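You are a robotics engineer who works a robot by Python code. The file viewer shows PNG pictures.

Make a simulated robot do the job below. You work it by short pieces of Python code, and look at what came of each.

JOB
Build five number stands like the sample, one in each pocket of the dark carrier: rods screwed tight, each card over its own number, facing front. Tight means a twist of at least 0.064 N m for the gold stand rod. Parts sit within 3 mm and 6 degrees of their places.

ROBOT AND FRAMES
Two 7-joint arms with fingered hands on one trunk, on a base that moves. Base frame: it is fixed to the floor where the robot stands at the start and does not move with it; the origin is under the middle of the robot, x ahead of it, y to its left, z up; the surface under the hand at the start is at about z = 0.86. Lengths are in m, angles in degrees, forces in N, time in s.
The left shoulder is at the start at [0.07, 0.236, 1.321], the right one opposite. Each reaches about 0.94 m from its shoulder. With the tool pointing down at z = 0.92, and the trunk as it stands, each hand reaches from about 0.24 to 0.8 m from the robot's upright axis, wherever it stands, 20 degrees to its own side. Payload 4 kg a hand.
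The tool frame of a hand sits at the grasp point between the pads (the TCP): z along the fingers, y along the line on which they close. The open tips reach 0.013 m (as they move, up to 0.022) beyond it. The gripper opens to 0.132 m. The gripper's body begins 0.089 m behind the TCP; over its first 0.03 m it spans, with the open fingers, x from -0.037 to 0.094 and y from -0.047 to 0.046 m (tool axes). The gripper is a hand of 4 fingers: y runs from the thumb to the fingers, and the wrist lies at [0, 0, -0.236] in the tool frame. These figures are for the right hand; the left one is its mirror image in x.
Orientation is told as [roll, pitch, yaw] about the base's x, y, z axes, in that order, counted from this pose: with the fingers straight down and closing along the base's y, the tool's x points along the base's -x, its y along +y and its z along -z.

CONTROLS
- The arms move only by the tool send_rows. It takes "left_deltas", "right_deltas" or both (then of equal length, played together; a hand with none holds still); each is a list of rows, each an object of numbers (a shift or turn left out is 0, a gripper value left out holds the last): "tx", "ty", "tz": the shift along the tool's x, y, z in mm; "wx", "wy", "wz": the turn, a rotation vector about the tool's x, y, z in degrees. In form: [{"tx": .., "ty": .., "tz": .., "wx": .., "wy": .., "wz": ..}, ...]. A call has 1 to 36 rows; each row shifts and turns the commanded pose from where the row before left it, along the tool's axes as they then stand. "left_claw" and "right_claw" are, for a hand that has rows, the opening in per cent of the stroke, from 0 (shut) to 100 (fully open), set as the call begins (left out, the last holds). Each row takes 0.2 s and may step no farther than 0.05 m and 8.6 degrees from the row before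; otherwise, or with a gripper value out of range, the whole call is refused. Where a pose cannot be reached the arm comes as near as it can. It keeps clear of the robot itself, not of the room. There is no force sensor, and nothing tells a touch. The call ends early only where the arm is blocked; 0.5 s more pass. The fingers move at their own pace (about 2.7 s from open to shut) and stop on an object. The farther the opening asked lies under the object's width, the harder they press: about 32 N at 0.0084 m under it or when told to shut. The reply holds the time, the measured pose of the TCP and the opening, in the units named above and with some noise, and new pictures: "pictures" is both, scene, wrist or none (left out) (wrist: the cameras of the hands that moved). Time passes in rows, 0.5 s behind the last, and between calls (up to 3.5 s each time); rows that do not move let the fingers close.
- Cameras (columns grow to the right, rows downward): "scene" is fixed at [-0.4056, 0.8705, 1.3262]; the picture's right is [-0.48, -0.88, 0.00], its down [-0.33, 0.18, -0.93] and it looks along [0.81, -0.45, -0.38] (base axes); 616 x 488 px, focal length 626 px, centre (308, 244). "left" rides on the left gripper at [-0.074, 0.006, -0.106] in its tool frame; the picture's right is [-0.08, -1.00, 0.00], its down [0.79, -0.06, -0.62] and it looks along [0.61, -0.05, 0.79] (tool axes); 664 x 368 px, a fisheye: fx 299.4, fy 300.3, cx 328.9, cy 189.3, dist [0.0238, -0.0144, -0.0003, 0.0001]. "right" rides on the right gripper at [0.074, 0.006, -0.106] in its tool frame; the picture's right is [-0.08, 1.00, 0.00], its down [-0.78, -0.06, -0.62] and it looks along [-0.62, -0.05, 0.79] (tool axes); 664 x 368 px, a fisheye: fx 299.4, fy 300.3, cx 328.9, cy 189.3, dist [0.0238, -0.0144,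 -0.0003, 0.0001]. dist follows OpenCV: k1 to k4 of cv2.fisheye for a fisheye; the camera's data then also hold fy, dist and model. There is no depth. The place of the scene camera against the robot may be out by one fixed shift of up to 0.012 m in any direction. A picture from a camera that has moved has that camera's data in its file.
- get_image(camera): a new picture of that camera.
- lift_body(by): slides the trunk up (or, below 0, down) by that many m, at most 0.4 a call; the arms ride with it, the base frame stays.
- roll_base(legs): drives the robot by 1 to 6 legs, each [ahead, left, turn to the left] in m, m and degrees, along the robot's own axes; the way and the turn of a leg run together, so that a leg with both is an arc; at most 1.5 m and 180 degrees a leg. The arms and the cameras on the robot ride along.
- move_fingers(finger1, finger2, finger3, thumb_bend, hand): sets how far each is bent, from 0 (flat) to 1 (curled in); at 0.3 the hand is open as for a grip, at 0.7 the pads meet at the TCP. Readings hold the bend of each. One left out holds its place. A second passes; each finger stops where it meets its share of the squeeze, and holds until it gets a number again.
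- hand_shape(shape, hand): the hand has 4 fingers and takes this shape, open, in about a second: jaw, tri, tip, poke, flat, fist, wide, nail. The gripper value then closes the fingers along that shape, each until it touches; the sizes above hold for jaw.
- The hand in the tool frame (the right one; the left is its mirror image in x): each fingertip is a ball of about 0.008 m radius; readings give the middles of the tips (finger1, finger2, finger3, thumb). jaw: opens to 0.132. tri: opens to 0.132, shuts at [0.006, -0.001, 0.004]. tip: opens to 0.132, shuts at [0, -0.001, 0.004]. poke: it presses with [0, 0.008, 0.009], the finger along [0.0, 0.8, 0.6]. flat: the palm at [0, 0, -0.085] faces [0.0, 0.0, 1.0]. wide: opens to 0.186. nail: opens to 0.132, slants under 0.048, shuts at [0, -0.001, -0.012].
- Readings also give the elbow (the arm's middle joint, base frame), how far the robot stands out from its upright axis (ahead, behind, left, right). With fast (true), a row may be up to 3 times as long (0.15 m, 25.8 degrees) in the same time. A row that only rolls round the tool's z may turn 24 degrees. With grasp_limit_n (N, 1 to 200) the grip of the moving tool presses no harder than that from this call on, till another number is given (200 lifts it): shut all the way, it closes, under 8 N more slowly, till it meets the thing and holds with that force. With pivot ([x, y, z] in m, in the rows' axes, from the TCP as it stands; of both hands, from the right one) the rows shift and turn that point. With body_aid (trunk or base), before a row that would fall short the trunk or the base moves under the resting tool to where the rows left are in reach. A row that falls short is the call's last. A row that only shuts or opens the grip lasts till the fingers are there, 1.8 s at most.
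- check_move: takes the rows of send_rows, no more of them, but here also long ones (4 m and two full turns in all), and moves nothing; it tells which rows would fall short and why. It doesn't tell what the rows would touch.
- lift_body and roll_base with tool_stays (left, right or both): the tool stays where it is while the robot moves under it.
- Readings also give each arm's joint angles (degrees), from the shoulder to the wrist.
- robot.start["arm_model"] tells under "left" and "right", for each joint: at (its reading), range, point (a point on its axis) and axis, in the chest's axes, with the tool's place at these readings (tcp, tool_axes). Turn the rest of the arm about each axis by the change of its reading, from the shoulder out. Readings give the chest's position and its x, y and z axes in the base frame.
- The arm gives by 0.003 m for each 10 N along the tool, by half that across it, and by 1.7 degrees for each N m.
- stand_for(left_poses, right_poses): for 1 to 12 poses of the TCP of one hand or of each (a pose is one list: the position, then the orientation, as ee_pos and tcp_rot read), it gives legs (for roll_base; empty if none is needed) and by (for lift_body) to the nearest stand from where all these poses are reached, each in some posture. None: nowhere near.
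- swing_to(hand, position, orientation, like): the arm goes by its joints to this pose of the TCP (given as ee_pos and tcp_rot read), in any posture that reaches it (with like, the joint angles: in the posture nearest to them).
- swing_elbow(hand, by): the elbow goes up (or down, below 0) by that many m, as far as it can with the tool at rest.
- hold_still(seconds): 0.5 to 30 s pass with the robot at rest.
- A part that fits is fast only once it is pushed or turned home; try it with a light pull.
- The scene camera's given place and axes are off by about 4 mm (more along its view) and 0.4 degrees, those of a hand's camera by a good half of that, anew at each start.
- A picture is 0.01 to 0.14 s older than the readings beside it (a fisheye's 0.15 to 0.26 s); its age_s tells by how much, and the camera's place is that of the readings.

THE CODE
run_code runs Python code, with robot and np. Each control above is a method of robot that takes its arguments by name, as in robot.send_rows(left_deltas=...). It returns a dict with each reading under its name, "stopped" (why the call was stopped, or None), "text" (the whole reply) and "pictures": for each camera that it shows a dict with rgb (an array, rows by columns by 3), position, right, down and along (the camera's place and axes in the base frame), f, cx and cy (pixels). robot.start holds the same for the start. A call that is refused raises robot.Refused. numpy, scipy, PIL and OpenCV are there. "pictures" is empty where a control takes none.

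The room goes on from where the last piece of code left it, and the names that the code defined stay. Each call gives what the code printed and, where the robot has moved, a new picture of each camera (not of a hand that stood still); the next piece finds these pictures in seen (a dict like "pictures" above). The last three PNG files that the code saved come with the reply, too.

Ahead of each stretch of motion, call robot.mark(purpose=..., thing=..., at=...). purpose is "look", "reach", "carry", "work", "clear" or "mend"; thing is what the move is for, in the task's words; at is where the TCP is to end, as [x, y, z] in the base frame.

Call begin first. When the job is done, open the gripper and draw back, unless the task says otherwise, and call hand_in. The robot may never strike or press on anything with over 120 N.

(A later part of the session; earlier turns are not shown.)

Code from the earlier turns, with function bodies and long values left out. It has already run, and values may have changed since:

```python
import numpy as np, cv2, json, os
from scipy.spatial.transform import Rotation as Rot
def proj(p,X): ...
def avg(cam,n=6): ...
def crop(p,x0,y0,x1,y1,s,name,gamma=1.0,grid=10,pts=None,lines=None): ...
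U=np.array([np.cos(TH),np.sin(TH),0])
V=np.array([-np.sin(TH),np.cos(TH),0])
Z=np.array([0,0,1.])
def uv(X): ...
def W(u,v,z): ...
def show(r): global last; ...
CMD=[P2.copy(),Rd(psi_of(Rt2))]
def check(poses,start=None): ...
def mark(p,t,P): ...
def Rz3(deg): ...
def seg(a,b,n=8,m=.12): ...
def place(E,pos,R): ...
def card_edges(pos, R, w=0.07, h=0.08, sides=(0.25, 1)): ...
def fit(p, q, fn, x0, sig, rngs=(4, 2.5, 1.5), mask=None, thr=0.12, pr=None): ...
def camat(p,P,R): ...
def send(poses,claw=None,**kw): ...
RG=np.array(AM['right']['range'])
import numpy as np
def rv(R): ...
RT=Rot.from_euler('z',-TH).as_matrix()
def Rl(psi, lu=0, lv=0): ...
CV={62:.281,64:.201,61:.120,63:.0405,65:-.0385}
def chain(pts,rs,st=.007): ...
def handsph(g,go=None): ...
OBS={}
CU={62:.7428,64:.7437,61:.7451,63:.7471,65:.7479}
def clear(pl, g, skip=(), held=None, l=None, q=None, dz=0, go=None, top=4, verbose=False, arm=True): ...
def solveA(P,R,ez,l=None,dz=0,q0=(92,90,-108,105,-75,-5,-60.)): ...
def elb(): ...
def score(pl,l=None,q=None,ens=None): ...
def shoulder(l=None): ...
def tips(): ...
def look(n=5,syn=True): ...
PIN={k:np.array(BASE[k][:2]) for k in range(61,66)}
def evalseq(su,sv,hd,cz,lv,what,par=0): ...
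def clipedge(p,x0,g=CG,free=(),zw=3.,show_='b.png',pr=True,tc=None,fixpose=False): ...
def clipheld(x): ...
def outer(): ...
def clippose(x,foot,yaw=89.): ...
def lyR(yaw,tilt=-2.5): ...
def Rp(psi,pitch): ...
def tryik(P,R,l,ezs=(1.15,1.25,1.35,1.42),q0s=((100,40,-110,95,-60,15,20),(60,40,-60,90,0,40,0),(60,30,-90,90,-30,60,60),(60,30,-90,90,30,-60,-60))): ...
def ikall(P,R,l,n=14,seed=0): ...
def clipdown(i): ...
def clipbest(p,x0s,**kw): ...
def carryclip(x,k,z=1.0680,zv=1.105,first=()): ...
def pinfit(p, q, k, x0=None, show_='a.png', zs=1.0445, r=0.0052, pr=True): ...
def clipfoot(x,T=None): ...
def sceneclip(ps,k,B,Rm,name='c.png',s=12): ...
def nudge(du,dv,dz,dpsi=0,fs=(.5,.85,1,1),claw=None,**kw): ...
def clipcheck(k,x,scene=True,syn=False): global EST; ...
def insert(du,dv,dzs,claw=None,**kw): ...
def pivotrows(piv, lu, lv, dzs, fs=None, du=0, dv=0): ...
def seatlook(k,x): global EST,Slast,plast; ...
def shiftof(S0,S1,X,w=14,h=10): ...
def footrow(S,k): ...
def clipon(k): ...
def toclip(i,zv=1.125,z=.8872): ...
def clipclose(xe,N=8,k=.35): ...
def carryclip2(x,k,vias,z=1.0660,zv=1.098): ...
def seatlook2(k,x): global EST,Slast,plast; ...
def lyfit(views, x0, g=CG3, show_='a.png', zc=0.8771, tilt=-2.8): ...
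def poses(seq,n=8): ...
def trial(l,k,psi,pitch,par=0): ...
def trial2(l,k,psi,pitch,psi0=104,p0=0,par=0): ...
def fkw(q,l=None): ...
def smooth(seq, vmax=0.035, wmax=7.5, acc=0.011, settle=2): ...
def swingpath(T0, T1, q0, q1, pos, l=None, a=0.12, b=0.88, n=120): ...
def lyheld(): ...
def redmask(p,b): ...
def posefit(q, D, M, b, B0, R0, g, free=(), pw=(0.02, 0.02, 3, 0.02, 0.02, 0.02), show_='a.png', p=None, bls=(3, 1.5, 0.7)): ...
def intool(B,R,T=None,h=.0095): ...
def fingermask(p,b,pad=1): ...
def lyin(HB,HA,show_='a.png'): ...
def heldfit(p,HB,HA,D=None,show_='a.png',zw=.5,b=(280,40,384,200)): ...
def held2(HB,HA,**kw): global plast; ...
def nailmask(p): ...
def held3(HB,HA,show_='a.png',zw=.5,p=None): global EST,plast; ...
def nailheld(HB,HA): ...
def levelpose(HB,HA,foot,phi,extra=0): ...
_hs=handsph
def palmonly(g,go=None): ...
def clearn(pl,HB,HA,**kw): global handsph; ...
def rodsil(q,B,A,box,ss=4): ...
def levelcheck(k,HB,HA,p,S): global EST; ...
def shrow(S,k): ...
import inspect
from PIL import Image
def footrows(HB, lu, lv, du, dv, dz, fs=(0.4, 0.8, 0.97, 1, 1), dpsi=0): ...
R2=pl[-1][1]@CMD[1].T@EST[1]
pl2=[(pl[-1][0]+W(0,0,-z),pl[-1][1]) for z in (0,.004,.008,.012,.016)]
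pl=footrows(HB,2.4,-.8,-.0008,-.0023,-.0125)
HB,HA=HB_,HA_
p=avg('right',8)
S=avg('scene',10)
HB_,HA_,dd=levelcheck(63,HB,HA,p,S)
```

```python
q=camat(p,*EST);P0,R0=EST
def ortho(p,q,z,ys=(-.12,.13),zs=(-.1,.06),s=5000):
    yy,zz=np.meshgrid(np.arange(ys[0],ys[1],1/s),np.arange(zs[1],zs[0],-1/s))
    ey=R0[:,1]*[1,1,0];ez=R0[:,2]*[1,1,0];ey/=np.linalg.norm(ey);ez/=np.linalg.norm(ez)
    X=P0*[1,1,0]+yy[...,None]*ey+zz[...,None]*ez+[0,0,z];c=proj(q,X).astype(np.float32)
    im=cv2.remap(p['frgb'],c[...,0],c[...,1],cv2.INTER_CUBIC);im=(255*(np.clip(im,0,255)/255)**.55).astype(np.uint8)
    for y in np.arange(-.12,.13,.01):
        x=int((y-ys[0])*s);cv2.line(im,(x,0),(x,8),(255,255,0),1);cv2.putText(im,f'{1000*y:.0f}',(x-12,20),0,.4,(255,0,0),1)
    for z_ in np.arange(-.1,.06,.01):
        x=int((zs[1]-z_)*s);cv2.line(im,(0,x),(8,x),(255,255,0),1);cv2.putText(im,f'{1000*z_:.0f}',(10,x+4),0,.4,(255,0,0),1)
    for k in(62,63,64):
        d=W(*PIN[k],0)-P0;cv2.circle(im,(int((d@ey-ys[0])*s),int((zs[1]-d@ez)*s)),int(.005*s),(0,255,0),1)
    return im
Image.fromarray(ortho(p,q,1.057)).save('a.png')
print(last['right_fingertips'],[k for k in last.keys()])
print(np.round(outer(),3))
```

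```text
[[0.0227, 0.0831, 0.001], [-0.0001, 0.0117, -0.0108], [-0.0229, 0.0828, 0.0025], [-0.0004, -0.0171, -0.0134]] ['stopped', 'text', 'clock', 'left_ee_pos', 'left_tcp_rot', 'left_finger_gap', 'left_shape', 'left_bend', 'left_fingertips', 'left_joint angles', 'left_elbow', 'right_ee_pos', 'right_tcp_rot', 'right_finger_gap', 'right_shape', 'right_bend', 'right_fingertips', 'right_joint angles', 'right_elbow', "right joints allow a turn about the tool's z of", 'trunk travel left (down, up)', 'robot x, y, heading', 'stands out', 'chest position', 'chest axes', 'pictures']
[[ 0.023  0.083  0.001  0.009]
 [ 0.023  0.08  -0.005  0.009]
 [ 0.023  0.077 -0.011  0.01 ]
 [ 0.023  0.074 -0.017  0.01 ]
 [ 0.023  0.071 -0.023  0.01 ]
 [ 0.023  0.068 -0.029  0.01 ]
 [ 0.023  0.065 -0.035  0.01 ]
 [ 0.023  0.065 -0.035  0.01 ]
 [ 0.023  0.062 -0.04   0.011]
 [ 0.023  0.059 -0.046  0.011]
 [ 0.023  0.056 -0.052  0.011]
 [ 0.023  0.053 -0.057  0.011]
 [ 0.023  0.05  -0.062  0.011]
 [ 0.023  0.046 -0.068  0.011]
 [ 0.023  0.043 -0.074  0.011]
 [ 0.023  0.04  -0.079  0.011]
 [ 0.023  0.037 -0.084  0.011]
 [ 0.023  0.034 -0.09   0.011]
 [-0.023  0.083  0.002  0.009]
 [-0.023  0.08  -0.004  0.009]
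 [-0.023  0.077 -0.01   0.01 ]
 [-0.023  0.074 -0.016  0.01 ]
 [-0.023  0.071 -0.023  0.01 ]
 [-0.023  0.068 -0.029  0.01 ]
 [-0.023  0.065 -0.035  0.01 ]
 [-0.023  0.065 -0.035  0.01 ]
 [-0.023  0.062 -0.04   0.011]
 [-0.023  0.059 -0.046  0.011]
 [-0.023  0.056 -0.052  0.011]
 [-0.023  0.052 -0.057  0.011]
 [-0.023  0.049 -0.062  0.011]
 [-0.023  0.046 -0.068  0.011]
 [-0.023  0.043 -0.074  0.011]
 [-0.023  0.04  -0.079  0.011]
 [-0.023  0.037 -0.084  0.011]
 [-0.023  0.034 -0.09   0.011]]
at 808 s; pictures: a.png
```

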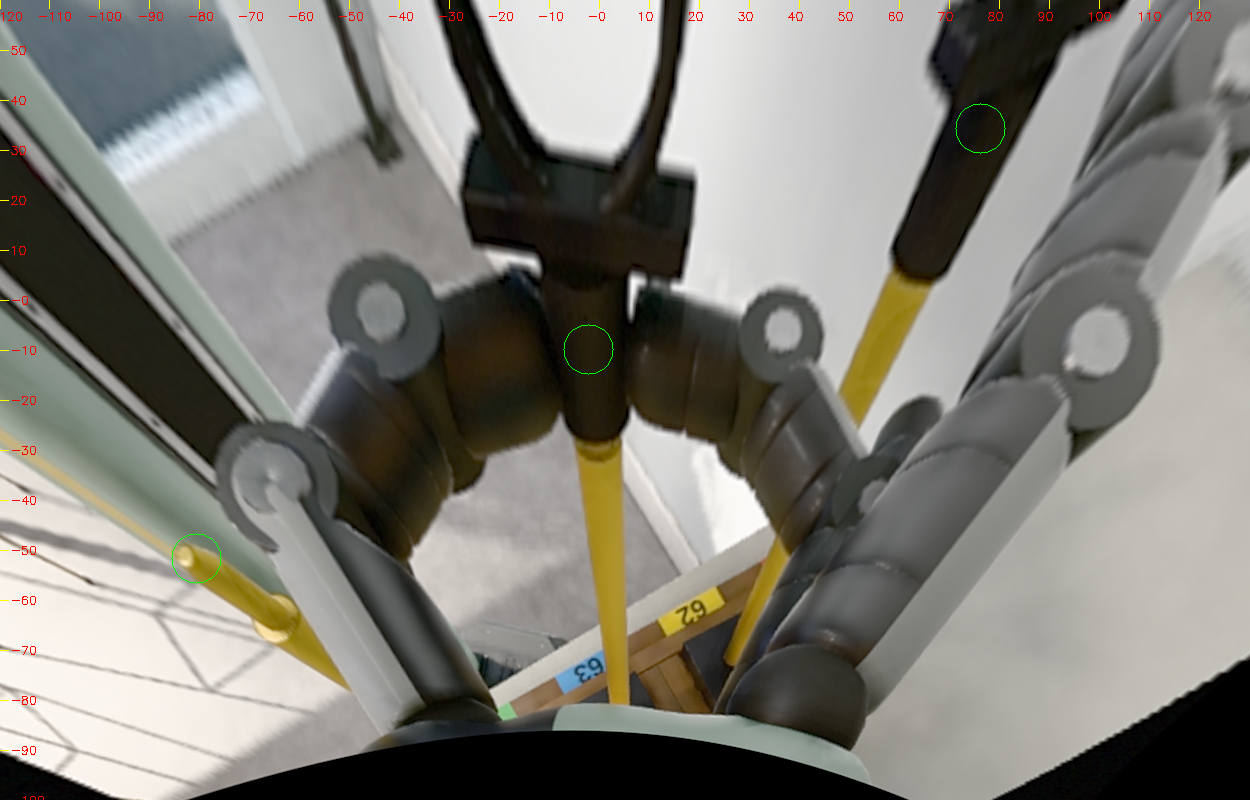

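```python
print(shoulder(),last['chest position'],last['right_joint angles'],RG.tolist())
for sv in (.224,.19,.15):
  for cz in (1.41,1.38):
    for lv in (0,):
        print(sv,cz,lv,evalseq(.141,sv,46.7,cz,lv,[62,61]))
print(evalseq(.141,.224,46.7,1.41,0,[62]))
print(evalseq(.141,.0,46.7,1.41,0,[(4,64),(5,65),65,64,63]))
print(evalseq(.141,.0,46.7,1.41,0,[62,61]))
print(evalseq(.141,.06,46.7,1.41,0,[(4,64),(5,65),65,64,63,62,61]))
```

```text
[0.1398 0.2235 1.4104] [-0.189, 0.2904, 1.4105] [55.8, 57.7, -94.2, 72.4, -47.7, 87.4, 96.5] [[-66.0, 170.0], [-23.0, 147.0], [-147.0, 147.0], [2.0, 144.0], [-84.0, 84.0], [-115.0, 115.0], [-172.0, 172.0]]
0.224 1.41 0 {'err': np.float64(0.1), 'mg': [42, 45, 8, 29, 5, 85, 110], 'dq': 12, 'q2': (22, 83), 'gap': 37, 'ez': (np.float64(1.37), np.float64(1.56))}
0.224 1.38 0 {'err': np.float64(0.1), 'mg': [36, 44, 7, 28, 2, 86, 107], 'dq': 11, 'q2': (21, 83), 'gap': 44, 'ez': (np.float64(1.36), np.float64(1.55))}
0.19 1.41 0 {'err': np.float64(0.1), 'mg': [45, 39, 9, 32, 7, 87, 114], 'dq': 12, 'q2': (16, 79), 'gap': 34, 'ez': (np.float64(1.37), np.float64(1.56))}
0.19 1.38 0 {'err': np.float64(0.1), 'mg': [39, 39, 8, 30, 4, 84, 112], 'dq': 11, 'q2': (16, 80), 'gap': 41, 'ez': (np.float64(1.36), np.float64(1.55))}
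0.15 1.41 0 {'err': np.float64(0.1), 'mg': [48, 32, 9, 36, 8, 85, 119], 'dq': 12, 'q2': (9, 75), 'gap': 33, 'ez': (np.float64(1.36), np.float64(1.56))}
0.15 1.38 0 {'err': np.float64(0.1), 'mg': [43, 32, 8, 34, 6, 81, 117], 'dq': 12, 'q2': (9, 76), 'gap': 40, 'ez': (np.float64(1.35), np.float64(1.55))}
{'err': np.float64(0.1), 'mg': [47, 59, 12, 29, 6, 90, 126], 'dq': 12, 'q2': (36, 73), 'gap': 37, 'ez': (np.float64(1.37), np.float64(1.56))}
{'err': np.float64(0.7), 'mg': [43, 38, 10, 21, 4, 76, 117], 'dq': 14, 'q2': (15, 86), 'gap': 33, 'ez': (np.float64(1.34), np.float64(1.56))}
{'err': np.float64(363.1), 'mg': [51, 0, 0, 0, 0, 41, 74], 'dq': 47, 'q2': (-23, 39), 'gap': 51, 'ez': (np.float64(1.25), np.float64(1.55))}
{'err': np.float64(2.2), 'mg': [35, 10, 7, 11, 0, 66, 110], 'dq': 16, 'q2': (-13, 94), 'gap': 33, 'ez': (np.float64(1.33), np.float64(1.56))}
at 808 s; pictures: none, as the robot has not moved
```

```python
for k in ('card62','block62','s_card','s_rod','s_bar','hold1'): print(k,OBS[k])
for lv in (0,6,9,12):
    print('lv',lv);T=(W(CU[62],CV[62],.937),Rl(90.8,0,lv));T2=(W(CU[62],CV[62],1.0),Rl(90.8,0,lv))
    clear([T2,T],.03,skip=('card62',),arm=False,top=3)
    print(evalseq(.14,.2235,46.7,1.41,lv,[62]),evalseq(.14,.2235,46.7,1.41,lv,[61]))
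```

```text
card62 ('b', array([0.7428, 0.281 , 0.91  ]), array([0.002 , 0.0355, 0.04  ]), array([[ 1., -0.,  0.],
       [ 0.,  1.,  0.],
       [ 0.,  0.,  1.]]))
block62 ('b', array([0.7428, 0.281 , 0.877 ]), array([0.011, 0.026, 0.009]), array([[ 1., -0.,  0.],
       [ 0.,  1.,  0.],
       [ 0.,  0.,  1.]]))
s_card ('b', array([0.7597, 0.3705, 1.101 ]), array([0.003 , 0.0355, 0.041 ]), array([[ 1., -0.,  0.],
       [ 0.,  1.,  0.],
       [ 0.,  0.,  1.]]))
s_rod ('c', array([0.7597, 0.371 ]), 0.006, 0.88, 1.04)
s_bar ('b', array([0.7597, 0.371 , 1.059 ]), array([0.005, 0.016, 0.004]), array([[ 1., -0.,  0.],
       [ 0.,  1.,  0.],
       [ 0.,  0.,  1.]]))
hold1 ('c', array([0.8351, 0.2828]), 0.015, 0.869, 0.905)
lv 0
  gaps: s_card -3 (box at [0.743 0.281 1.   ]); s_bar 13 (box at [0.743 0.281 0.945]); s_clip 22 (box at [0.743 0.281 0.945]); shelf 212 (wrist at [0.743 0.281 1.   ])
{'err': np.float64(0.1), 'mg': [47, 58, 12, 30, 6, 90, 126], 'dq': 12, 'q2': (35, 73), 'gap': 38, 'ez': (np.float64(1.37), np.float64(1.56))} {'err': np.float64(0.1), 'mg': [52, 45, 12, 30, 5, 85, 109], 'dq': 11, 'q2': (22, 82), 'gap': 38, 'ez': (np.float64(1.37), np.float64(1.55))}
lv 6
  gaps: s_card 6 (box at [0.743 0.281 1.   ]); card64 23 (f1 at [0.743 0.281 0.953]); s_bar 25 (box at [0.743 0.281 0.945]); shelf 213 (wrist at [0.743 0.281 1.   ])
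{'err': np.float64(2.7), 'mg': [50, 65, 27, 25, 7, 90, 123], 'dq': 12, 'q2': (42, 81), 'gap': 37, 'ez': (np.float64(1.37), np.float64(1.54))} {'err': np.float64(2.8), 'mg': [55, 51, 26, 28, 6, 81, 105], 'dq': 12, 'q2': (28, 86), 'gap': 35, 'ez': (np.float64(1.36), np.float64(1.54))}
lv 9
  gaps: s_card 12 (box at [0.743 0.281 1.   ]); card64 23 (f1 at [0.743 0.281 0.953]); s_bar 31 (box at [0.743 0.281 0.937]); shelf 215 (wrist at [0.743 0.281 1.   ])
{'err': np.float64(3.8), 'mg': [52, 63, 18, 23, 9, 87, 125], 'dq': 11, 'q2': (45, 84), 'gap': 38, 'ez': (np.float64(1.37), np.float64(1.53))} {'err': np.float64(3.9), 'mg': [56, 55, 18, 27, 9, 76, 106], 'dq': 11, 'q2': (32, 88), 'gap': 35, 'ez': (np.float64(1.36), np.float64(1.53))}
lv 12
  gaps: s_card 18 (box at [0.743 0.281 1.   ]); card64 23 (f1 at [0.743 0.281 0.953]); block62 35 (f1 at [0.743 0.281 0.937]); shelf 217 (wrist at [0.743 0.281 1.   ])
{'err': np.float64(8.4), 'mg': [48, 61, 3, 21, 11, 85, 125], 'dq': 14, 'q2': (48, 86), 'gap': 37, 'ez': (np.float64(1.37), np.float64(1.51))} {'err': np.float64(8.5), 'mg': [48, 57, 3, 27, 12, 73, 106], 'dq': 14, 'q2': (34, 90), 'gap': 35, 'ez': (np.float64(1.36), np.float64(1.51))}
at 808 s; pictures: none, as the robot has not moved
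```

```python
LV=9.
OBS['K63s']=('c',np.array(PIN[63]),.0077,1.044,1.068);a=np.radians(-39.6)
OBS['K63r']=('b',np.array([*PIN[63],1.081]),np.array([.0055,.0175,.016]),Rz3(-39.6))
P,R=CMD[0].copy(),CMD[1].copy();ez=R[:,2]*[1,1,0];ez/=np.linalg.norm(ez);ey=np.cross(ez,Z);ey*=np.sign(ey@R[:,1])
Pd=P+W(0,0,-.0045)
T0=(Pd-.028*ez+.004*ey,R)
T1=(W(.70,.277,1.0),Rl(90.8,0,LV))
q0=np.array(last['right_joint angles'],float)
for e_ in (1.36,1.39,1.42):
    q1=solveA(*T1,e_,q0=(100,55,-120,110,-70,0,0));print(e_,np.round(q1),np.linalg.norm(fkw(q1)[0]-T1[0]))
print(uv(T0[0]),ez@RT.T,ey@RT.T)
```

```text
1.36 [ 61.  74. -68.  65. -76.   3. -55.] 6.359582071162517e-05
1.39 [  83.   75. -100.   68.  -68.   11.  -49.] 6.359582071155663e-05
1.42 [ 104.   73. -131.   71.  -58.   18.  -43.] 6.359582071116825e-05
[0.3991 0.4725 1.0519] [-0.8657  0.5006  0.    ] [0.5006 0.8657 0.    ]
at 808 s; pictures: none, as the robot has not moved
```

```python
def nailonly():
    S=list(chain([(0,.018,-.011),(0,.043,-.014),(0,.058,-.043)],[.009,.0105,.011]))+list(chain([(0,-.022,-.013),(0,-.046,-.015),(0,-.059,-.046)],[.0098,.0115,.0115]))
    return np.vstack([np.array(S),outer()])
def clearo(pl,**kw):
    global handsph
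    handsph=palmonly
    try: return clear(pl,.05,held=nailonly(),**kw)
    finally: handsph=_hs
q1=solveA(*T1,1.39,q0=(100,55,-120,110,-70,0,0))
lin=[(Pd+f*(T0[0]-Pd),R) for f in np.linspace(0,1,15)][:-1]
for pos,a,b in [([(.06,.42,.462,1.058),(.2,.47,.435,1.075),(.5,.57,.36,1.07),(.8,.65,.295,1.025)],.08,.95),([(.06,.42,.462,1.056),(.2,.48,.43,1.065),(.5,.58,.35,1.05),(.8,.65,.29,1.015)],.08,.9)]:
    sp=swingpath(T0,T1,q0,q1,pos,a=a,b=b);pl=smooth(lin+sp,vmax=.035,wmax=7.5,acc=.009);print(len(pl))
    Q=clearo([(Pd,R)]+pl,skip=('P63','R63','K63s','K63r'),top=6);print([np.round(x,3) for x in score(pl)])
    clearo(pl[3:],arm=False)
```

```text
30
  model0: err 0 margin 0 (j3) elbow z 1.289..1.429 end [0.464 0.093 1.417] [ 102   73 -128   71  -59   18  -43] dq 11
  model1: err 0 margin 5 (j3) elbow z 1.289..1.423 end [0.463 0.091 1.409] [  97   74 -120   70  -62   16  -45] dq 10
  gaps: R64 3 (HELD at [0.377 0.481 1.052]); P64 5 (HELD at [0.377 0.481 1.052]); R62 13 (HELD at [0.373 0.483 1.052]); K62r 18 (HELD at [0.373 0.483 1.052]); P62 18 (HELD at [0.373 0.483 1.052]); K62s 18 (HELD at [0.373 0.483 1.052]); shelf 53 (arm at [0.582 0.35  1.067])
[array([0.063, 0.066, 0.065]), array([0.   , 5.377, 8.278]), array([0., 0., 0.]), array([1.417, 1.409, 1.429])]
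  gaps: P64 33 (HELD at [0.434 0.455 1.063]); R64 34 (HELD at [0.434 0.455 1.063]); s_card 40 (palm at [0.7   0.277 1.   ]); K63r 51 (HELD at [0.434 0.455 1.063]); shelf 196 (wrist at [0.627 0.308 1.04 ])
30
  model0: err 0 margin 0 (j3) elbow z 1.289..1.424 end [0.464 0.093 1.417] [ 102   73 -128   71  -59   18  -43] dq 11
  model1: err 0 margin 5 (j3) elbow z 1.289..1.418 end [0.463 0.09  1.408] [  96   74 -119   70  -62   16  -45] dq 12
  gaps: R64 3 (HELD at [0.377 0.481 1.052]); P64 5 (HELD at [0.377 0.481 1.052]); R62 13 (HELD at [0.373 0.483 1.052]); K62r 18 (HELD at [0.373 0.483 1.052]); P62 18 (HELD at [0.373 0.483 1.052]); K62s 18 (HELD at [0.373 0.483 1.052]); shelf 59 (arm at [0.593 0.338 1.045])
[array([0.065, 0.069, 0.067]), array([0.   , 4.585, 6.681]), array([0., 0., 0.]), array([1.417, 1.408, 1.431])]
  gaps: R64 35 (HELD at [0.436 0.454 1.059]); P64 35 (HELD at [0.436 0.454 1.059]); s_card 38 (wrist at [0.502 0.415 1.064]); s_bar 53 (wrist at [0.479 0.431 1.065]); shelf 204 (wrist at [0.637 0.297 1.021])
at 808 s; pictures: none, as the robot has not moved
```

```python
import itertools
Pd=P+W(0,0,-.004)+.001*ey;T0=(Pd-.028*ez+.007*ey,R);lin=[(Pd+f*(T0[0]-Pd),R) for f in np.linspace(0,1,15)][:-1]
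res=[]
for e_,a,b,zz,vv in itertools.product((1.36,1.39,1.42),(.06,),(.85,1.),(1.03,1.06),(-.03,0,.03)):
    q1=solveA(*T1,e_,q0=(100,55,-120,110,-70,0,0))
    pos=[(.06,.423,.464,1.056),(.2,.48,.43+vv*.3,(1.065+zz)/2),(.5,.58,.35+vv,zz),(.8,.65,.29+vv*.3,1.01)]
    pl=smooth(lin+swingpath(T0,T1,q0,q1,pos,a=a,b=b,n=60),vmax=.035,wmax=7.5,acc=.009);s=score(pl)
    res.append((round(s[1].min(),1),round(s[0].min(),3),round(s[2].max(),4),len(pl),e_,a,b,zz,vv))
for x in sorted(res,reverse=True)[:10]: print(x)
```

```text
(np.float64(6.2), np.float64(0.071), np.float64(0.0), 31, 1.36, 0.06, 0.85, 1.03, 0.03)
(np.float64(5.4), np.float64(0.068), np.float64(0.0001), 31, 1.36, 0.06, 0.85, 1.06, 0.03)
(np.float64(4.4), np.float64(0.07), np.float64(0.0001), 31, 1.36, 0.06, 0.85, 1.03, 0)
(np.float64(3.9), np.float64(0.066), np.float64(0.0001), 31, 1.39, 0.06, 0.85, 1.03, 0.03)
(np.float64(3.4), np.float64(0.069), np.float64(0.0001), 30, 1.36, 0.06, 1.0, 1.03, 0.03)
(np.float64(3.3), np.float64(0.07), np.float64(0.0001), 31, 1.36, 0.06, 0.85, 1.06, 0)
(np.float64(3.0), np.float64(0.062), np.float64(0.0001), 31, 1.39, 0.06, 0.85, 1.06, 0.03)
(np.float64(2.6), np.float64(0.065), np.float64(0.0001), 30, 1.36, 0.06, 1.0, 1.06, 0.03)
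(np.float64(2.0), np.float64(0.069), np.float64(0.0001), 31, 1.39, 0.06, 0.85, 1.03, 0)
(np.float64(2.0), np.float64(0.069), np.float64(0.0001), 31, 1.36, 0.06, 0.85, 1.03, -0.03)
at 808 s; pictures: none, as the robot has not moved
```

```python
def mk(e_,a,b,zz,vv,uu=0):
    q1=solveA(*T1,e_,q0=(100,55,-120,110,-70,0,0))
    pos=[(.06,.423,.464,1.056),(.2,.48+uu*.3,.43+vv*.3,(1.065+zz)/2),(.5,.58+uu,.35+vv,zz),(.8,.65+uu*.2,.29+vv*.3,1.01)]
    return smooth(lin+swingpath(T0,T1,q0,q1,pos,a=a,b=b,n=60),vmax=.035,wmax=7.5,acc=.009)
pl=mk(1.36,.06,.85,1.03,.03);Q=clearo([(Pd,R)]+pl,skip=('P63','R63','K63s','K63r'),top=6,verbose=True)
res=[]
for e_,b,uu in itertools.product((1.32,1.34,1.36),(.75,.85),(0,.03)):
    pl=mk(e_,.06,b,1.03,.03,uu);s=score(pl);res.append((round(s[1].min(),1),round(s[0].min(),3),round(s[2].max(),4),len(pl),e_,b,uu))
for x in sorted(res,reverse=True)[:10]: print(x)
```

```text
model0: err 0 margin 6 (j3) elbow z 1.289..1.423 end [0.464 0.093 1.417] [ 102   73 -128   71  -59   18  -43] dq 6
      [0.373 0.484 1.052] [ 56  58 -95  72 -47  87  96] [0.462 0.163 1.289]
      [0.378 0.483 1.052] [ 57  57 -96  71 -47  88  96] [0.463 0.166 1.291]
      [0.39  0.479 1.052] [  60   57 -101   69  -46   91   96] [0.466 0.173 1.295]
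      [0.41  0.471 1.054] [  63   56 -107   65  -43   96   96] [0.469 0.181 1.303]
      [0.434 0.459 1.055] [  66   56 -112   62  -40   99   95] [0.472 0.182 1.312]
      [0.454 0.45  1.052] [  69   57 -114   61  -37   97   92] [0.474 0.176 1.321]
      [0.47  0.443 1.049] [  71   59 -116   61  -34   95   89] [0.475 0.169 1.33 ]
      [0.484 0.437 1.047] [  73   60 -118   61  -32   92   85] [0.476 0.161 1.339]
      [0.497 0.431 1.045] [  76   62 -121   63  -30   89   81] [0.476 0.153 1.349]
      [0.508 0.425 1.043] [  79   64 -124   64  -29   86   76] [0.476 0.145 1.36 ]
      [0.519 0.419 1.041] [  83   65 -127   66  -28   83   71] [0.476 0.138 1.371]
      [0.529 0.413 1.04 ] [  87   66 -131   67  -27   79   66] [0.475 0.132 1.382]
      [0.538 0.408 1.038] [  92   67 -135   69  -27   76   60] [0.475 0.126 1.393]
      [0.548 0.402 1.036] [  96   68 -138   71  -29   72   53] [0.473 0.12  1.402]
      [0.557 0.396 1.035] [ 100   69 -141   72  -31   68   46] [0.472 0.115 1.41 ]
      [0.565 0.39  1.033] [ 102   70 -141   73  -36   63   37] [0.47  0.109 1.415]
      [0.574 0.384 1.031] [ 104   71 -140   75  -40   58   29] [0.467 0.103 1.418]
      [0.582 0.378 1.03 ] [ 105   72 -138   76  -44   53   21] [0.465 0.097 1.42 ]
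      [0.59  0.371 1.028] [ 106   73 -137   77  -47   48   14] [0.462 0.09  1.421]
      [0.598 0.362 1.026] [ 108   75 -136   79  -50   43    7] [0.459 0.083 1.422]
      [0.605 0.353 1.023] [ 109   76 -136   80  -52   38    0] [0.456 0.077 1.423]
      [0.612 0.342 1.021] [ 110   77 -135   82  -54   33   -7] [0.453 0.07  1.423]
      [0.62  0.331 1.019] [ 110   78 -134   83  -56   28  -13] [0.451 0.065 1.422]
      [0.628 0.32  1.016] [ 111   79 -134   84  -58   23  -20] [0.449 0.062 1.422]
      [0.637 0.309 1.013] [ 111   79 -133   84  -59   19  -26] [0.448 0.061 1.422]
      [0.649 0.299 1.01 ] [ 110   78 -133   84  -60   15  -32] [0.45  0.064 1.422]
      [0.665 0.292 1.007] [ 109   77 -132   82  -60   13  -37] [0.454 0.072 1.423]
      [0.684 0.283 1.003] [ 106   75 -131   76  -59   16  -40] [0.459 0.083 1.422]
      [0.696 0.278 1.001] [ 104   74 -130   72  -59   18  -42] [0.463 0.091 1.42 ]
      [0.699 0.277 1.   ] [ 103   73 -129   71  -59   18  -43] [0.464 0.093 1.419]
      [0.7   0.277 1.   ] [ 103   73 -129   71  -59   18  -43] [0.464 0.093 1.418]
      [0.7   0.277 1.   ] [ 102   73 -128   71  -59   18  -43] [0.464 0.093 1.417]
  model1: err 0 margin 11 (j3) elbow z 1.289..1.415 end [0.463 0.091 1.409] [  97   74 -120   70  -62   16  -45] dq 6
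  gaps: R64 4 (HELD at [0.373 0.484 1.052]); P64 6 (HELD at [0.373 0.484 1.052]); R62 13 (HELD at [0.373 0.484 1.052]); K62r 18 (HELD at [0.373 0.484 1.052]); K62s 18 (HELD at [0.373 0.484 1.052]); P62 18 (HELD at [0.373 0.484 1.052]); shelf 61 (arm at [0.696 0.278 1.001])
(np.float64(12.9), np.float64(0.075), np.float64(0.0), 32, 1.32, 0.75, 0)
(np.float64(10.5), np.float64(0.074), np.float64(0.0), 32, 1.34, 0.75, 0)
(np.float64(9.4), np.float64(0.073), np.float64(0.0), 31, 1.32, 0.85, 0)
(np.float64(8.8), np.float64(0.073), np.float64(0.0), 32, 1.32, 0.75, 0.03)
(np.float64(8.5), np.float64(0.073), np.float64(0.0), 32, 1.36, 0.75, 0)
(np.float64(7.6), np.float64(0.072), np.float64(0.0), 31, 1.34, 0.85, 0)
(np.float64(7.2), np.float64(0.07), np.float64(0.0), 32, 1.34, 0.75, 0.03)
(np.float64(6.2), np.float64(0.071), np.float64(0.0), 31, 1.36, 0.85, 0)
(np.float64(6.1), np.float64(0.071), np.float64(0.0), 31, 1.32, 0.85, 0.03)
(np.float64(5.7), np.float64(0.066), np.float64(0.0), 32, 1.36, 0.75, 0.03)
at 808 s; pictures: none, as the robot has not moved
```

```python
pl=mk(1.32,.06,.75,1.03,.02,0);Q=clearo([(Pd,R)]+pl,skip=('P63','R63','K63s','K63r'),top=8);print(score(pl));clearo(pl[4:],arm=False,top=6)
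r=send([(P+W(0,0,-.0025),R),(P+W(0,0,-.004),R)])
mark('clear','clip',T0[0])
r=send([(P+W(0,0,-.004),R),(Pd,R),(Pd,R),(Pd,R)],17);tips()
p=avg('right',6);S=avg('scene',10);print(footrow(S,63))
Image.fromarray(p['rgb']).resize((1328,736),Image.LANCZOS).save('a.png');crop(S,250,185,345,275,10,'b.png',gamma=.6);
```

```text
model0: err 0 margin 12 (j3) elbow z 1.289..1.421 end [0.464 0.093 1.416] [ 101   73 -127   71  -60   18  -44] dq 7
  model1: err 0 margin 17 (j3) elbow z 1.289..1.410 end [0.462 0.09  1.406] [  95   74 -117   70  -63   15  -46] dq 7
  gaps: R64 4 (HELD at [0.373 0.484 1.052]); P64 6 (HELD at [0.373 0.484 1.052]); R62 13 (HELD at [0.373 0.484 1.052]); K62r 18 (HELD at [0.373 0.484 1.052]); K62s 18 (HELD at [0.373 0.484 1.052]); P62 18 (HELD at [0.373 0.484 1.052]); s_card 40 (palm at [0.7   0.277 1.   ]); card62 53 (HELD at [0.7   0.277 1.   ]); shelf 62 (arm at [0.696 0.278 1.001])
(array([0.0755, 0.0832, 0.0748]), array([12.3256, 16.5826, 17.9007]), array([0., 0., 0.]), array([1.4159, 1.4056, 1.418 ]))
  gaps: s_card 40 (palm at [0.7   0.277 1.   ]); R64 44 (HELD at [0.45  0.451 1.053]); P64 46 (HELD at [0.45  0.451 1.053]); card62 53 (HELD at [0.7   0.277 1.   ]); card64 64 (HELD at [0.7   0.277 1.   ]); s_bar 64 (wrist at [0.47  0.441 1.049]); shelf 201 (wrist at [0.625 0.317 1.017])
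t 808.8 stop None uvz [0.374  0.4838 1.0537] rpy [-161.7   85.   168. ] gap 0.0108 q [55.7, 57.2, -94.7, 71.8, -47.3, 87.6, 96.3] chest 1.4105
  meas [0.3745 0.485  1.0537] psi -30.06 meas-cmd mm [1.7 1.9 1.2] deg(tool) [-0.13  0.36  0.48]
  rows 2 dt 0.6
t 811.0 stop None uvz [0.3752 0.4845 1.0543] rpy [-162.2   85.2  167.7] gap 0.0218 q [55.8, 57.1, -94.6, 71.7, -47.3, 87.6, 96.4] chest 1.4105
  meas [0.3732 0.4851 1.0526] psi -29.96 meas-cmd mm [-0.1  1.2  0.1] deg(tool) [-0.03  0.3   0.55]
  rows 4 dt 2.2
  tips [[23.1, 101.4, -10.8], [-0.1, 19.7, -10.2], [-22.5, 101.7, -11.5], [0.5, -20.6, -12.8]] [0.02, 0.69, 0.02, 0.52] nail 0.0218
2.15
at 811 s; pictures: scene, right, a.png, b.png
```

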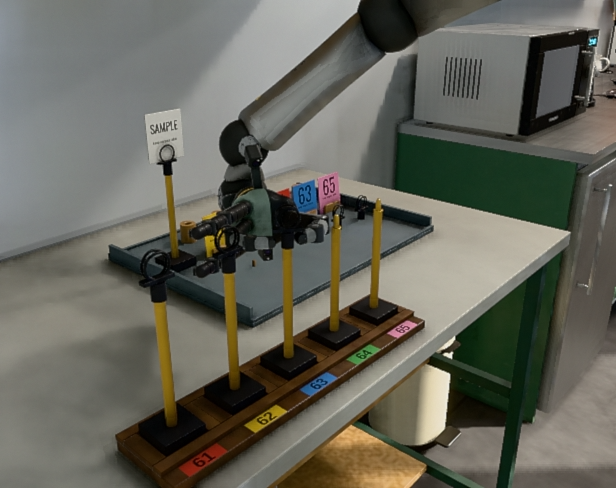

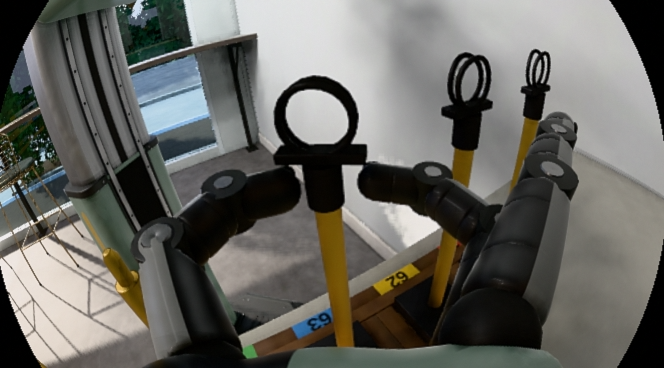

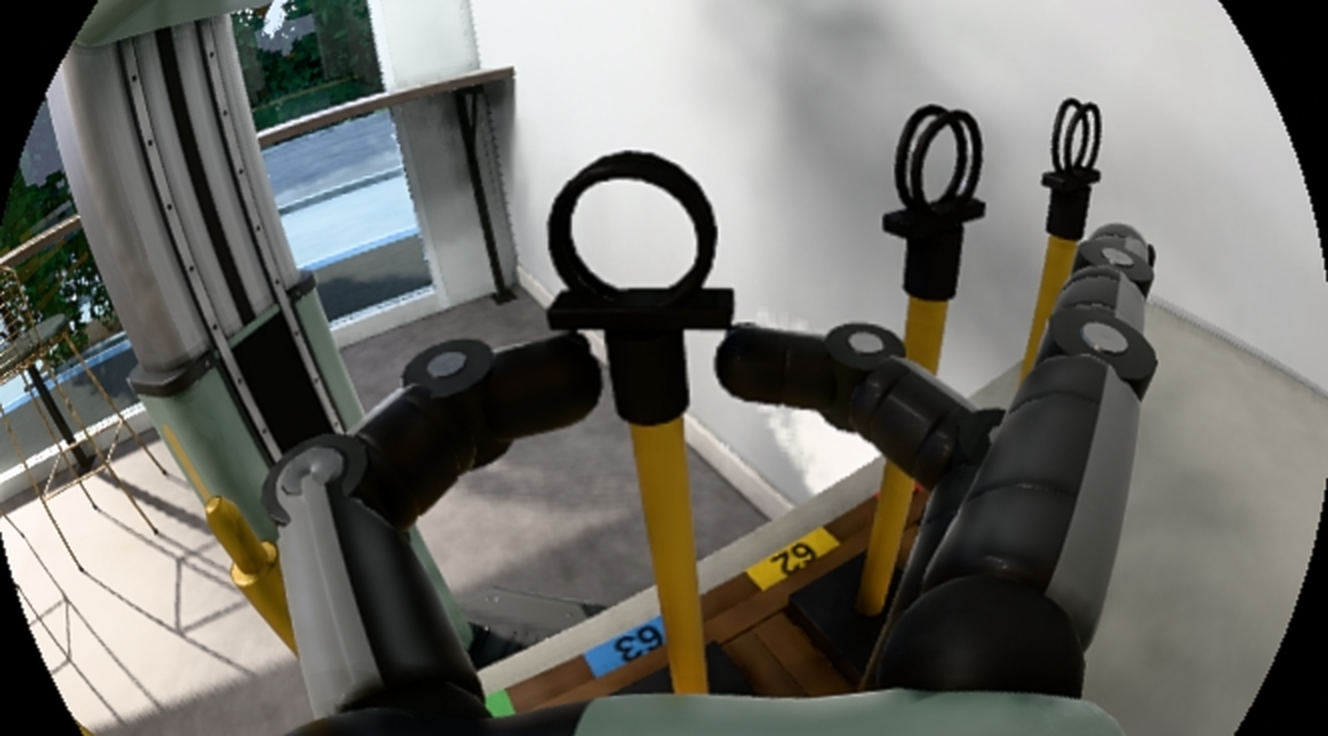

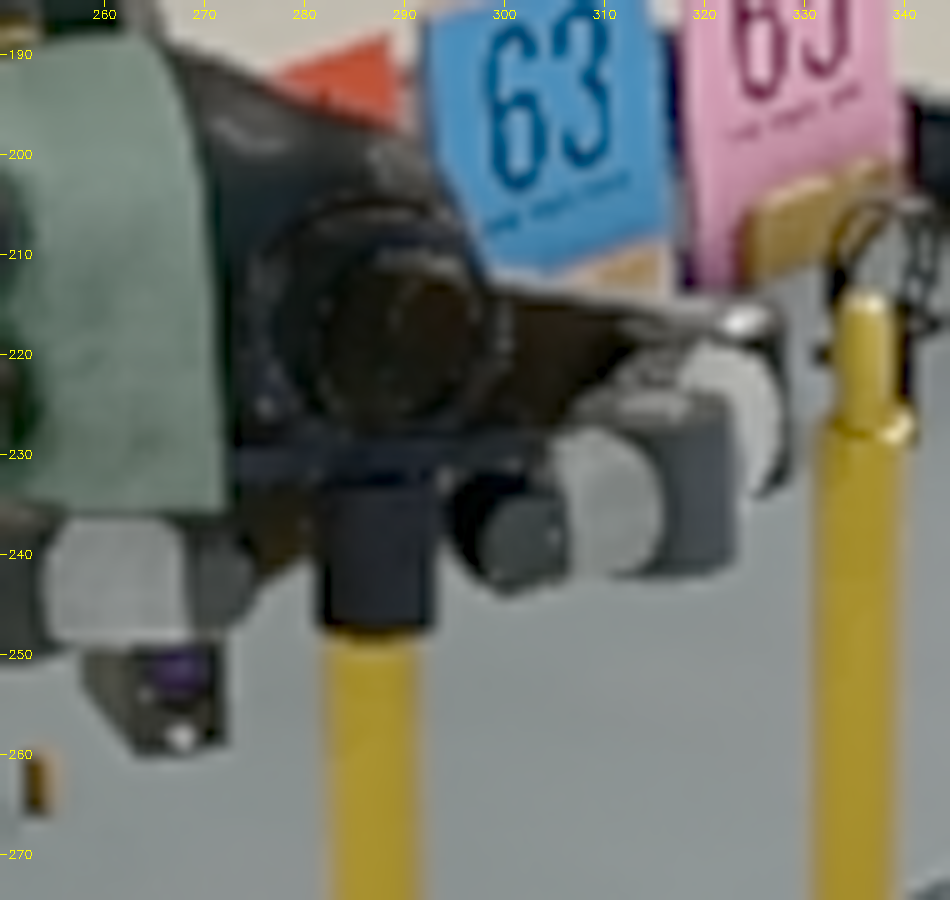

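```python
pl=mk(1.32,.06,.75,1.03,.02,0)
pl=[(P_+W(0,0,-.001*(i<4)),R_) for i,(P_,R_) in enumerate(pl)]
print(max(np.degrees(np.linalg.norm(rv(b[1]@a[1].T))) for a,b in zip(pl[:-1],pl[1:])))
r=send(pl[:5]) if False else None
mark('reach','card 62',W(CU[62],CV[62],.937))
r=send(pl)
S=avg('scene',8);print(footrow(S,63),elb())
```

```text
7.416031105252088
t 817.6 stop None uvz [0.7017 0.2778 1.0003] rpy [ 0.1 -9.  90.5] gap 0.0218 q [98.7, 73.1, -123.6, 69.5, -60.5, 17.4, -44.0] chest 1.41
  meas [0.7016 0.2776 0.9985] psi 90.39 meas-cmd mm [ 1.6  0.6 -1.5] deg(tool) [-0.26  0.1   0.45]
  rows 32 dt 6.6
2.15 [0.4658 0.0947 1.4119]
at 818 s; pictures: scene, right
```

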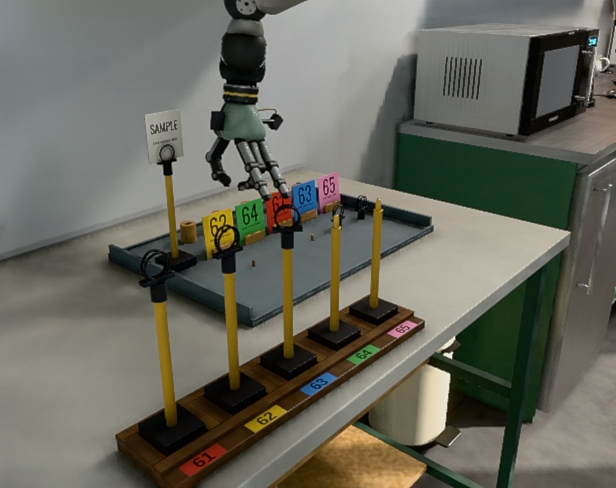

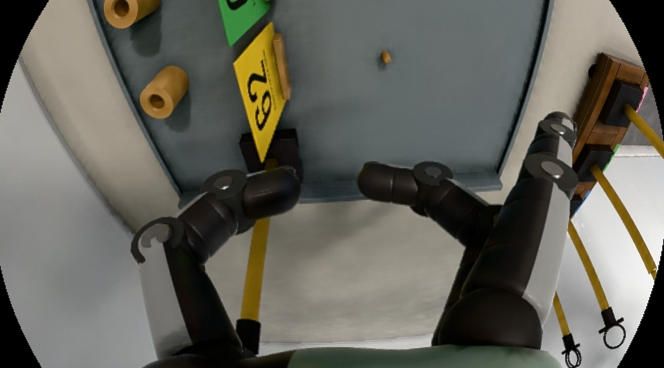

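```python
r=show(robot.hand_shape(shape='jaw',hand='right'));tips()
p,q=look(8)
E=card_edges(W(CU[62],CV[62],.9496),RT.T@Rz3(.8))
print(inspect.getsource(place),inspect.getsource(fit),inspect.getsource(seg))
def cardline(pos,R,w=.07,h=.08):
    return [np.array([pos+R@np.array([0,a*w/2,-b*h]) for a,b in zip(np.interp(np.linspace(0,4,81),range(5),[-1,1,1,-1,-1]),np.interp(np.linspace(0,4,81),range(5),[0,0,1,1,0]))])]
L=[proj(q,x) for x in cardline(W(CU[62],CV[62],.9496),RT.T@Rz3(.8))]
a=crop(p,215,5,315,175,6,None,gamma=.8);b=crop(p,215,5,315,175,6,None,gamma=.8,lines=L);Image.fromarray(np.hstack([a,b])).save('a.png')
```

```text
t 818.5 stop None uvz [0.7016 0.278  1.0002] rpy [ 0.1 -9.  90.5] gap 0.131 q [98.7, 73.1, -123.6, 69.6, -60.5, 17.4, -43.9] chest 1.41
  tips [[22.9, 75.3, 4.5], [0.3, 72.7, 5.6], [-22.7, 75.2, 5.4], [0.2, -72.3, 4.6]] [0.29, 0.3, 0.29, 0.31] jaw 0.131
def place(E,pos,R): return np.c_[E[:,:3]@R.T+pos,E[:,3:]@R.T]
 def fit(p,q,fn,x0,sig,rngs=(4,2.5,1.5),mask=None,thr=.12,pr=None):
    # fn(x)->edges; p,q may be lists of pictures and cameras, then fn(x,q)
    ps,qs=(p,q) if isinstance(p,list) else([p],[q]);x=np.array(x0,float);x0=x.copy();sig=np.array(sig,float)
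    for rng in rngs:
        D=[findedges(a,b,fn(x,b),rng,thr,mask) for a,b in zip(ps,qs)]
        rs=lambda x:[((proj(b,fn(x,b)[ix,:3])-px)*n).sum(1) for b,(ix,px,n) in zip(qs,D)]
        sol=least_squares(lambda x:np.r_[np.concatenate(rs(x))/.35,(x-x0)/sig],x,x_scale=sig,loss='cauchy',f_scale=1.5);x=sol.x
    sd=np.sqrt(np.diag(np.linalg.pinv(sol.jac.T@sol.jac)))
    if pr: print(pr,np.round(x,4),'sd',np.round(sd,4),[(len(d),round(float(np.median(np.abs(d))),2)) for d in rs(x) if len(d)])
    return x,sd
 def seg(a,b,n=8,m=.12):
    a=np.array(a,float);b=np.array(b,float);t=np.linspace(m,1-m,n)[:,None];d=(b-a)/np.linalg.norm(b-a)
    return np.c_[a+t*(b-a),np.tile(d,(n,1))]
at 818 s; pictures: scene, right, a.png
```

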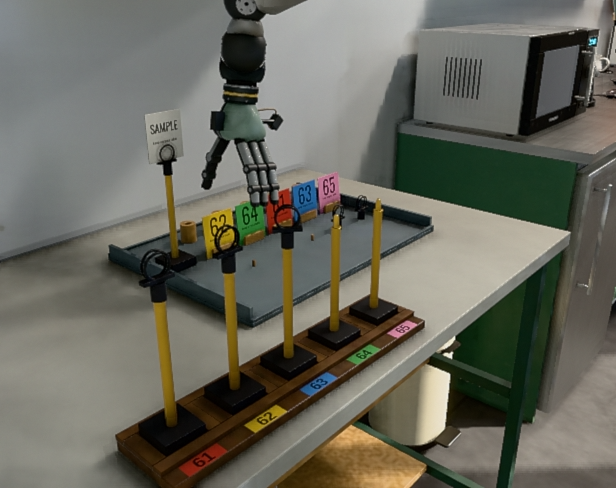

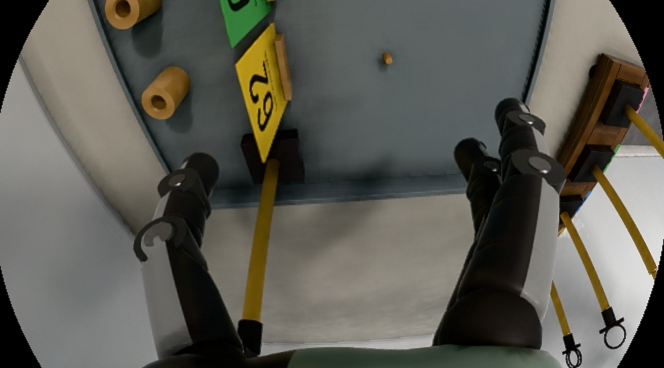

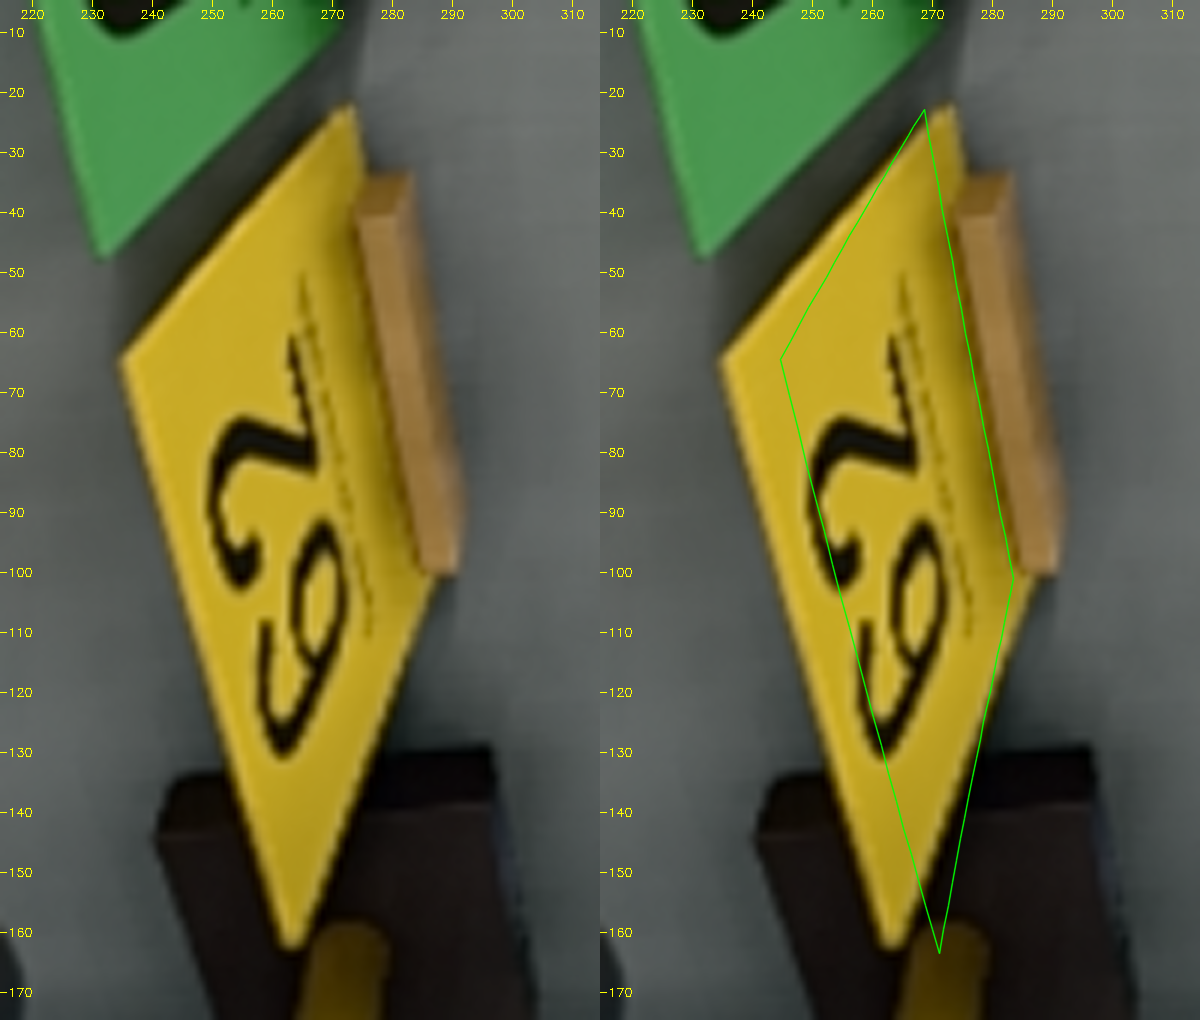

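```python
def cardR(yaw,lean,roll=0):
    # columns: normal (to +u), width (to +v), up; lean: top toward +u; roll: top toward +v
    return RT.T@Rz3(yaw)@Rot.from_euler('y',lean,degrees=True).as_matrix()@Rot.from_euler('x',-roll,degrees=True).as_matrix()
def boxsil(q,C,R,half,b,ss=4):
    m=np.zeros(((b[3]-b[1])*ss,(b[2]-b[0])*ss),np.uint8);t=np.linspace(-1,1,9)[:-1];loop=np.r_[np.c_[t,-np.ones(8)],np.c_[np.ones(8),t],np.c_[-t,np.ones(8)],np.c_[-np.ones(8),-t]]
    for ax in range(3):
        o=[i for i in range(3) if i!=ax]
        for s in(-1,1):
            L=np.zeros((32,3));L[:,o]=loop;L[:,ax]=s;c=(proj(q,C+(L*half)@R.T)-b[:2]+.5)*ss-.5
            cv2.fillPoly(m,[np.round(c*16).astype(np.int32)],255,cv2.LINE_8,4)
    return cv2.resize(m.astype(np.float32)/255,(b[2]-b[0],b[3]-b[1]),interpolation=cv2.INTER_AREA)
def silfit(D,M,rend,z0,pw,bls=(3,1.5,.7),h=.2):
    z=np.array(z0,float);pw=np.array(pw,float)
    for bl in bls:
        f=lambda z:np.r_[cv2.GaussianBlur((rend(z)-D)*M,(0,0),bl).ravel(),(z-z0)*pw]
        for it in range(5):
            J=np.array([(f(z+h*e)-f(z-h*e))/(2*h) for e in np.eye(len(z))]).T;z=z-np.linalg.lstsq(J,f(z),rcond=None)[0]
    return z,float(np.sqrt(np.mean(f(z)**2))),np.sqrt(np.diag(np.linalg.inv(J.T@J)))
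def showfit(p,b,r,D,M,name,s=5):
    c=crop(p,*b,s,None,gamma=.7,grid=10);cs,_=cv2.findContours((cv2.resize(r,None,fx=s,fy=s,interpolation=cv2.INTER_CUBIC)>.5).astype(np.uint8),cv2.RETR_LIST,cv2.CHAIN_APPROX_NONE);c0=c.copy();cv2.drawContours(c,cs,-1,(255,0,255),1)
    Image.fromarray(np.hstack([c0,c,cv2.resize((np.dstack([1-D,1-r,1-r])*(.6+.4*M[...,None])*255).astype(np.uint8),None,fx=s,fy=s,interpolation=cv2.INTER_NEAREST)])).save(name)
b=[222,10,300,172];F=p['frgb'][b[1]:b[3],b[0]:b[2]]
y=(F[...,0]*.5+F[...,1]*.5-F[...,2])*(F[...,0]>.8*F[...,1]);D=np.clip((y-10)/(np.percentile(y,80)-25),0,1)
M=np.ones_like(D);M[20:94,50:]=0;M[146:,44:]=0;M[:45][F[:45,:,1]>F[:45,:,0]*1.25]=0
inner=cv2.erode(boxsil(q,W(.7435,.281,.9096),cardR(.8,5),np.array([.0005,.035,.04]),b),np.ones((7,7)));D=np.maximum(D,inner>.9)
rend=lambda z:boxsil(q,W(.743+z[0]/1000,.281+z[1]/1000,.9096+z[2]/1000),cardR(z[3],z[4],z[5]),np.array([z[6]/2000,.035,.04]),b)
z,rms,sd=silfit(D,M,rend,[0,0,0,.8,5,0,1.5],[.01,.01,1,.01,.01,1,.05]);print(np.round(z,2),rms,np.round(sd,2));showfit(p,b,rend(z),D,M,'a.png',6)
crop(S,195,165,345,265,8,'b.png',gamma=.8);
```

```text
[ 1.1  -0.34 -0.32  0.76  5.49 -0.54  1.55] 0.01826536338119896 [0.16 0.28 0.36 0.22 0.25 0.29 0.32]
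at 818 s; pictures: a.png, b.png
```

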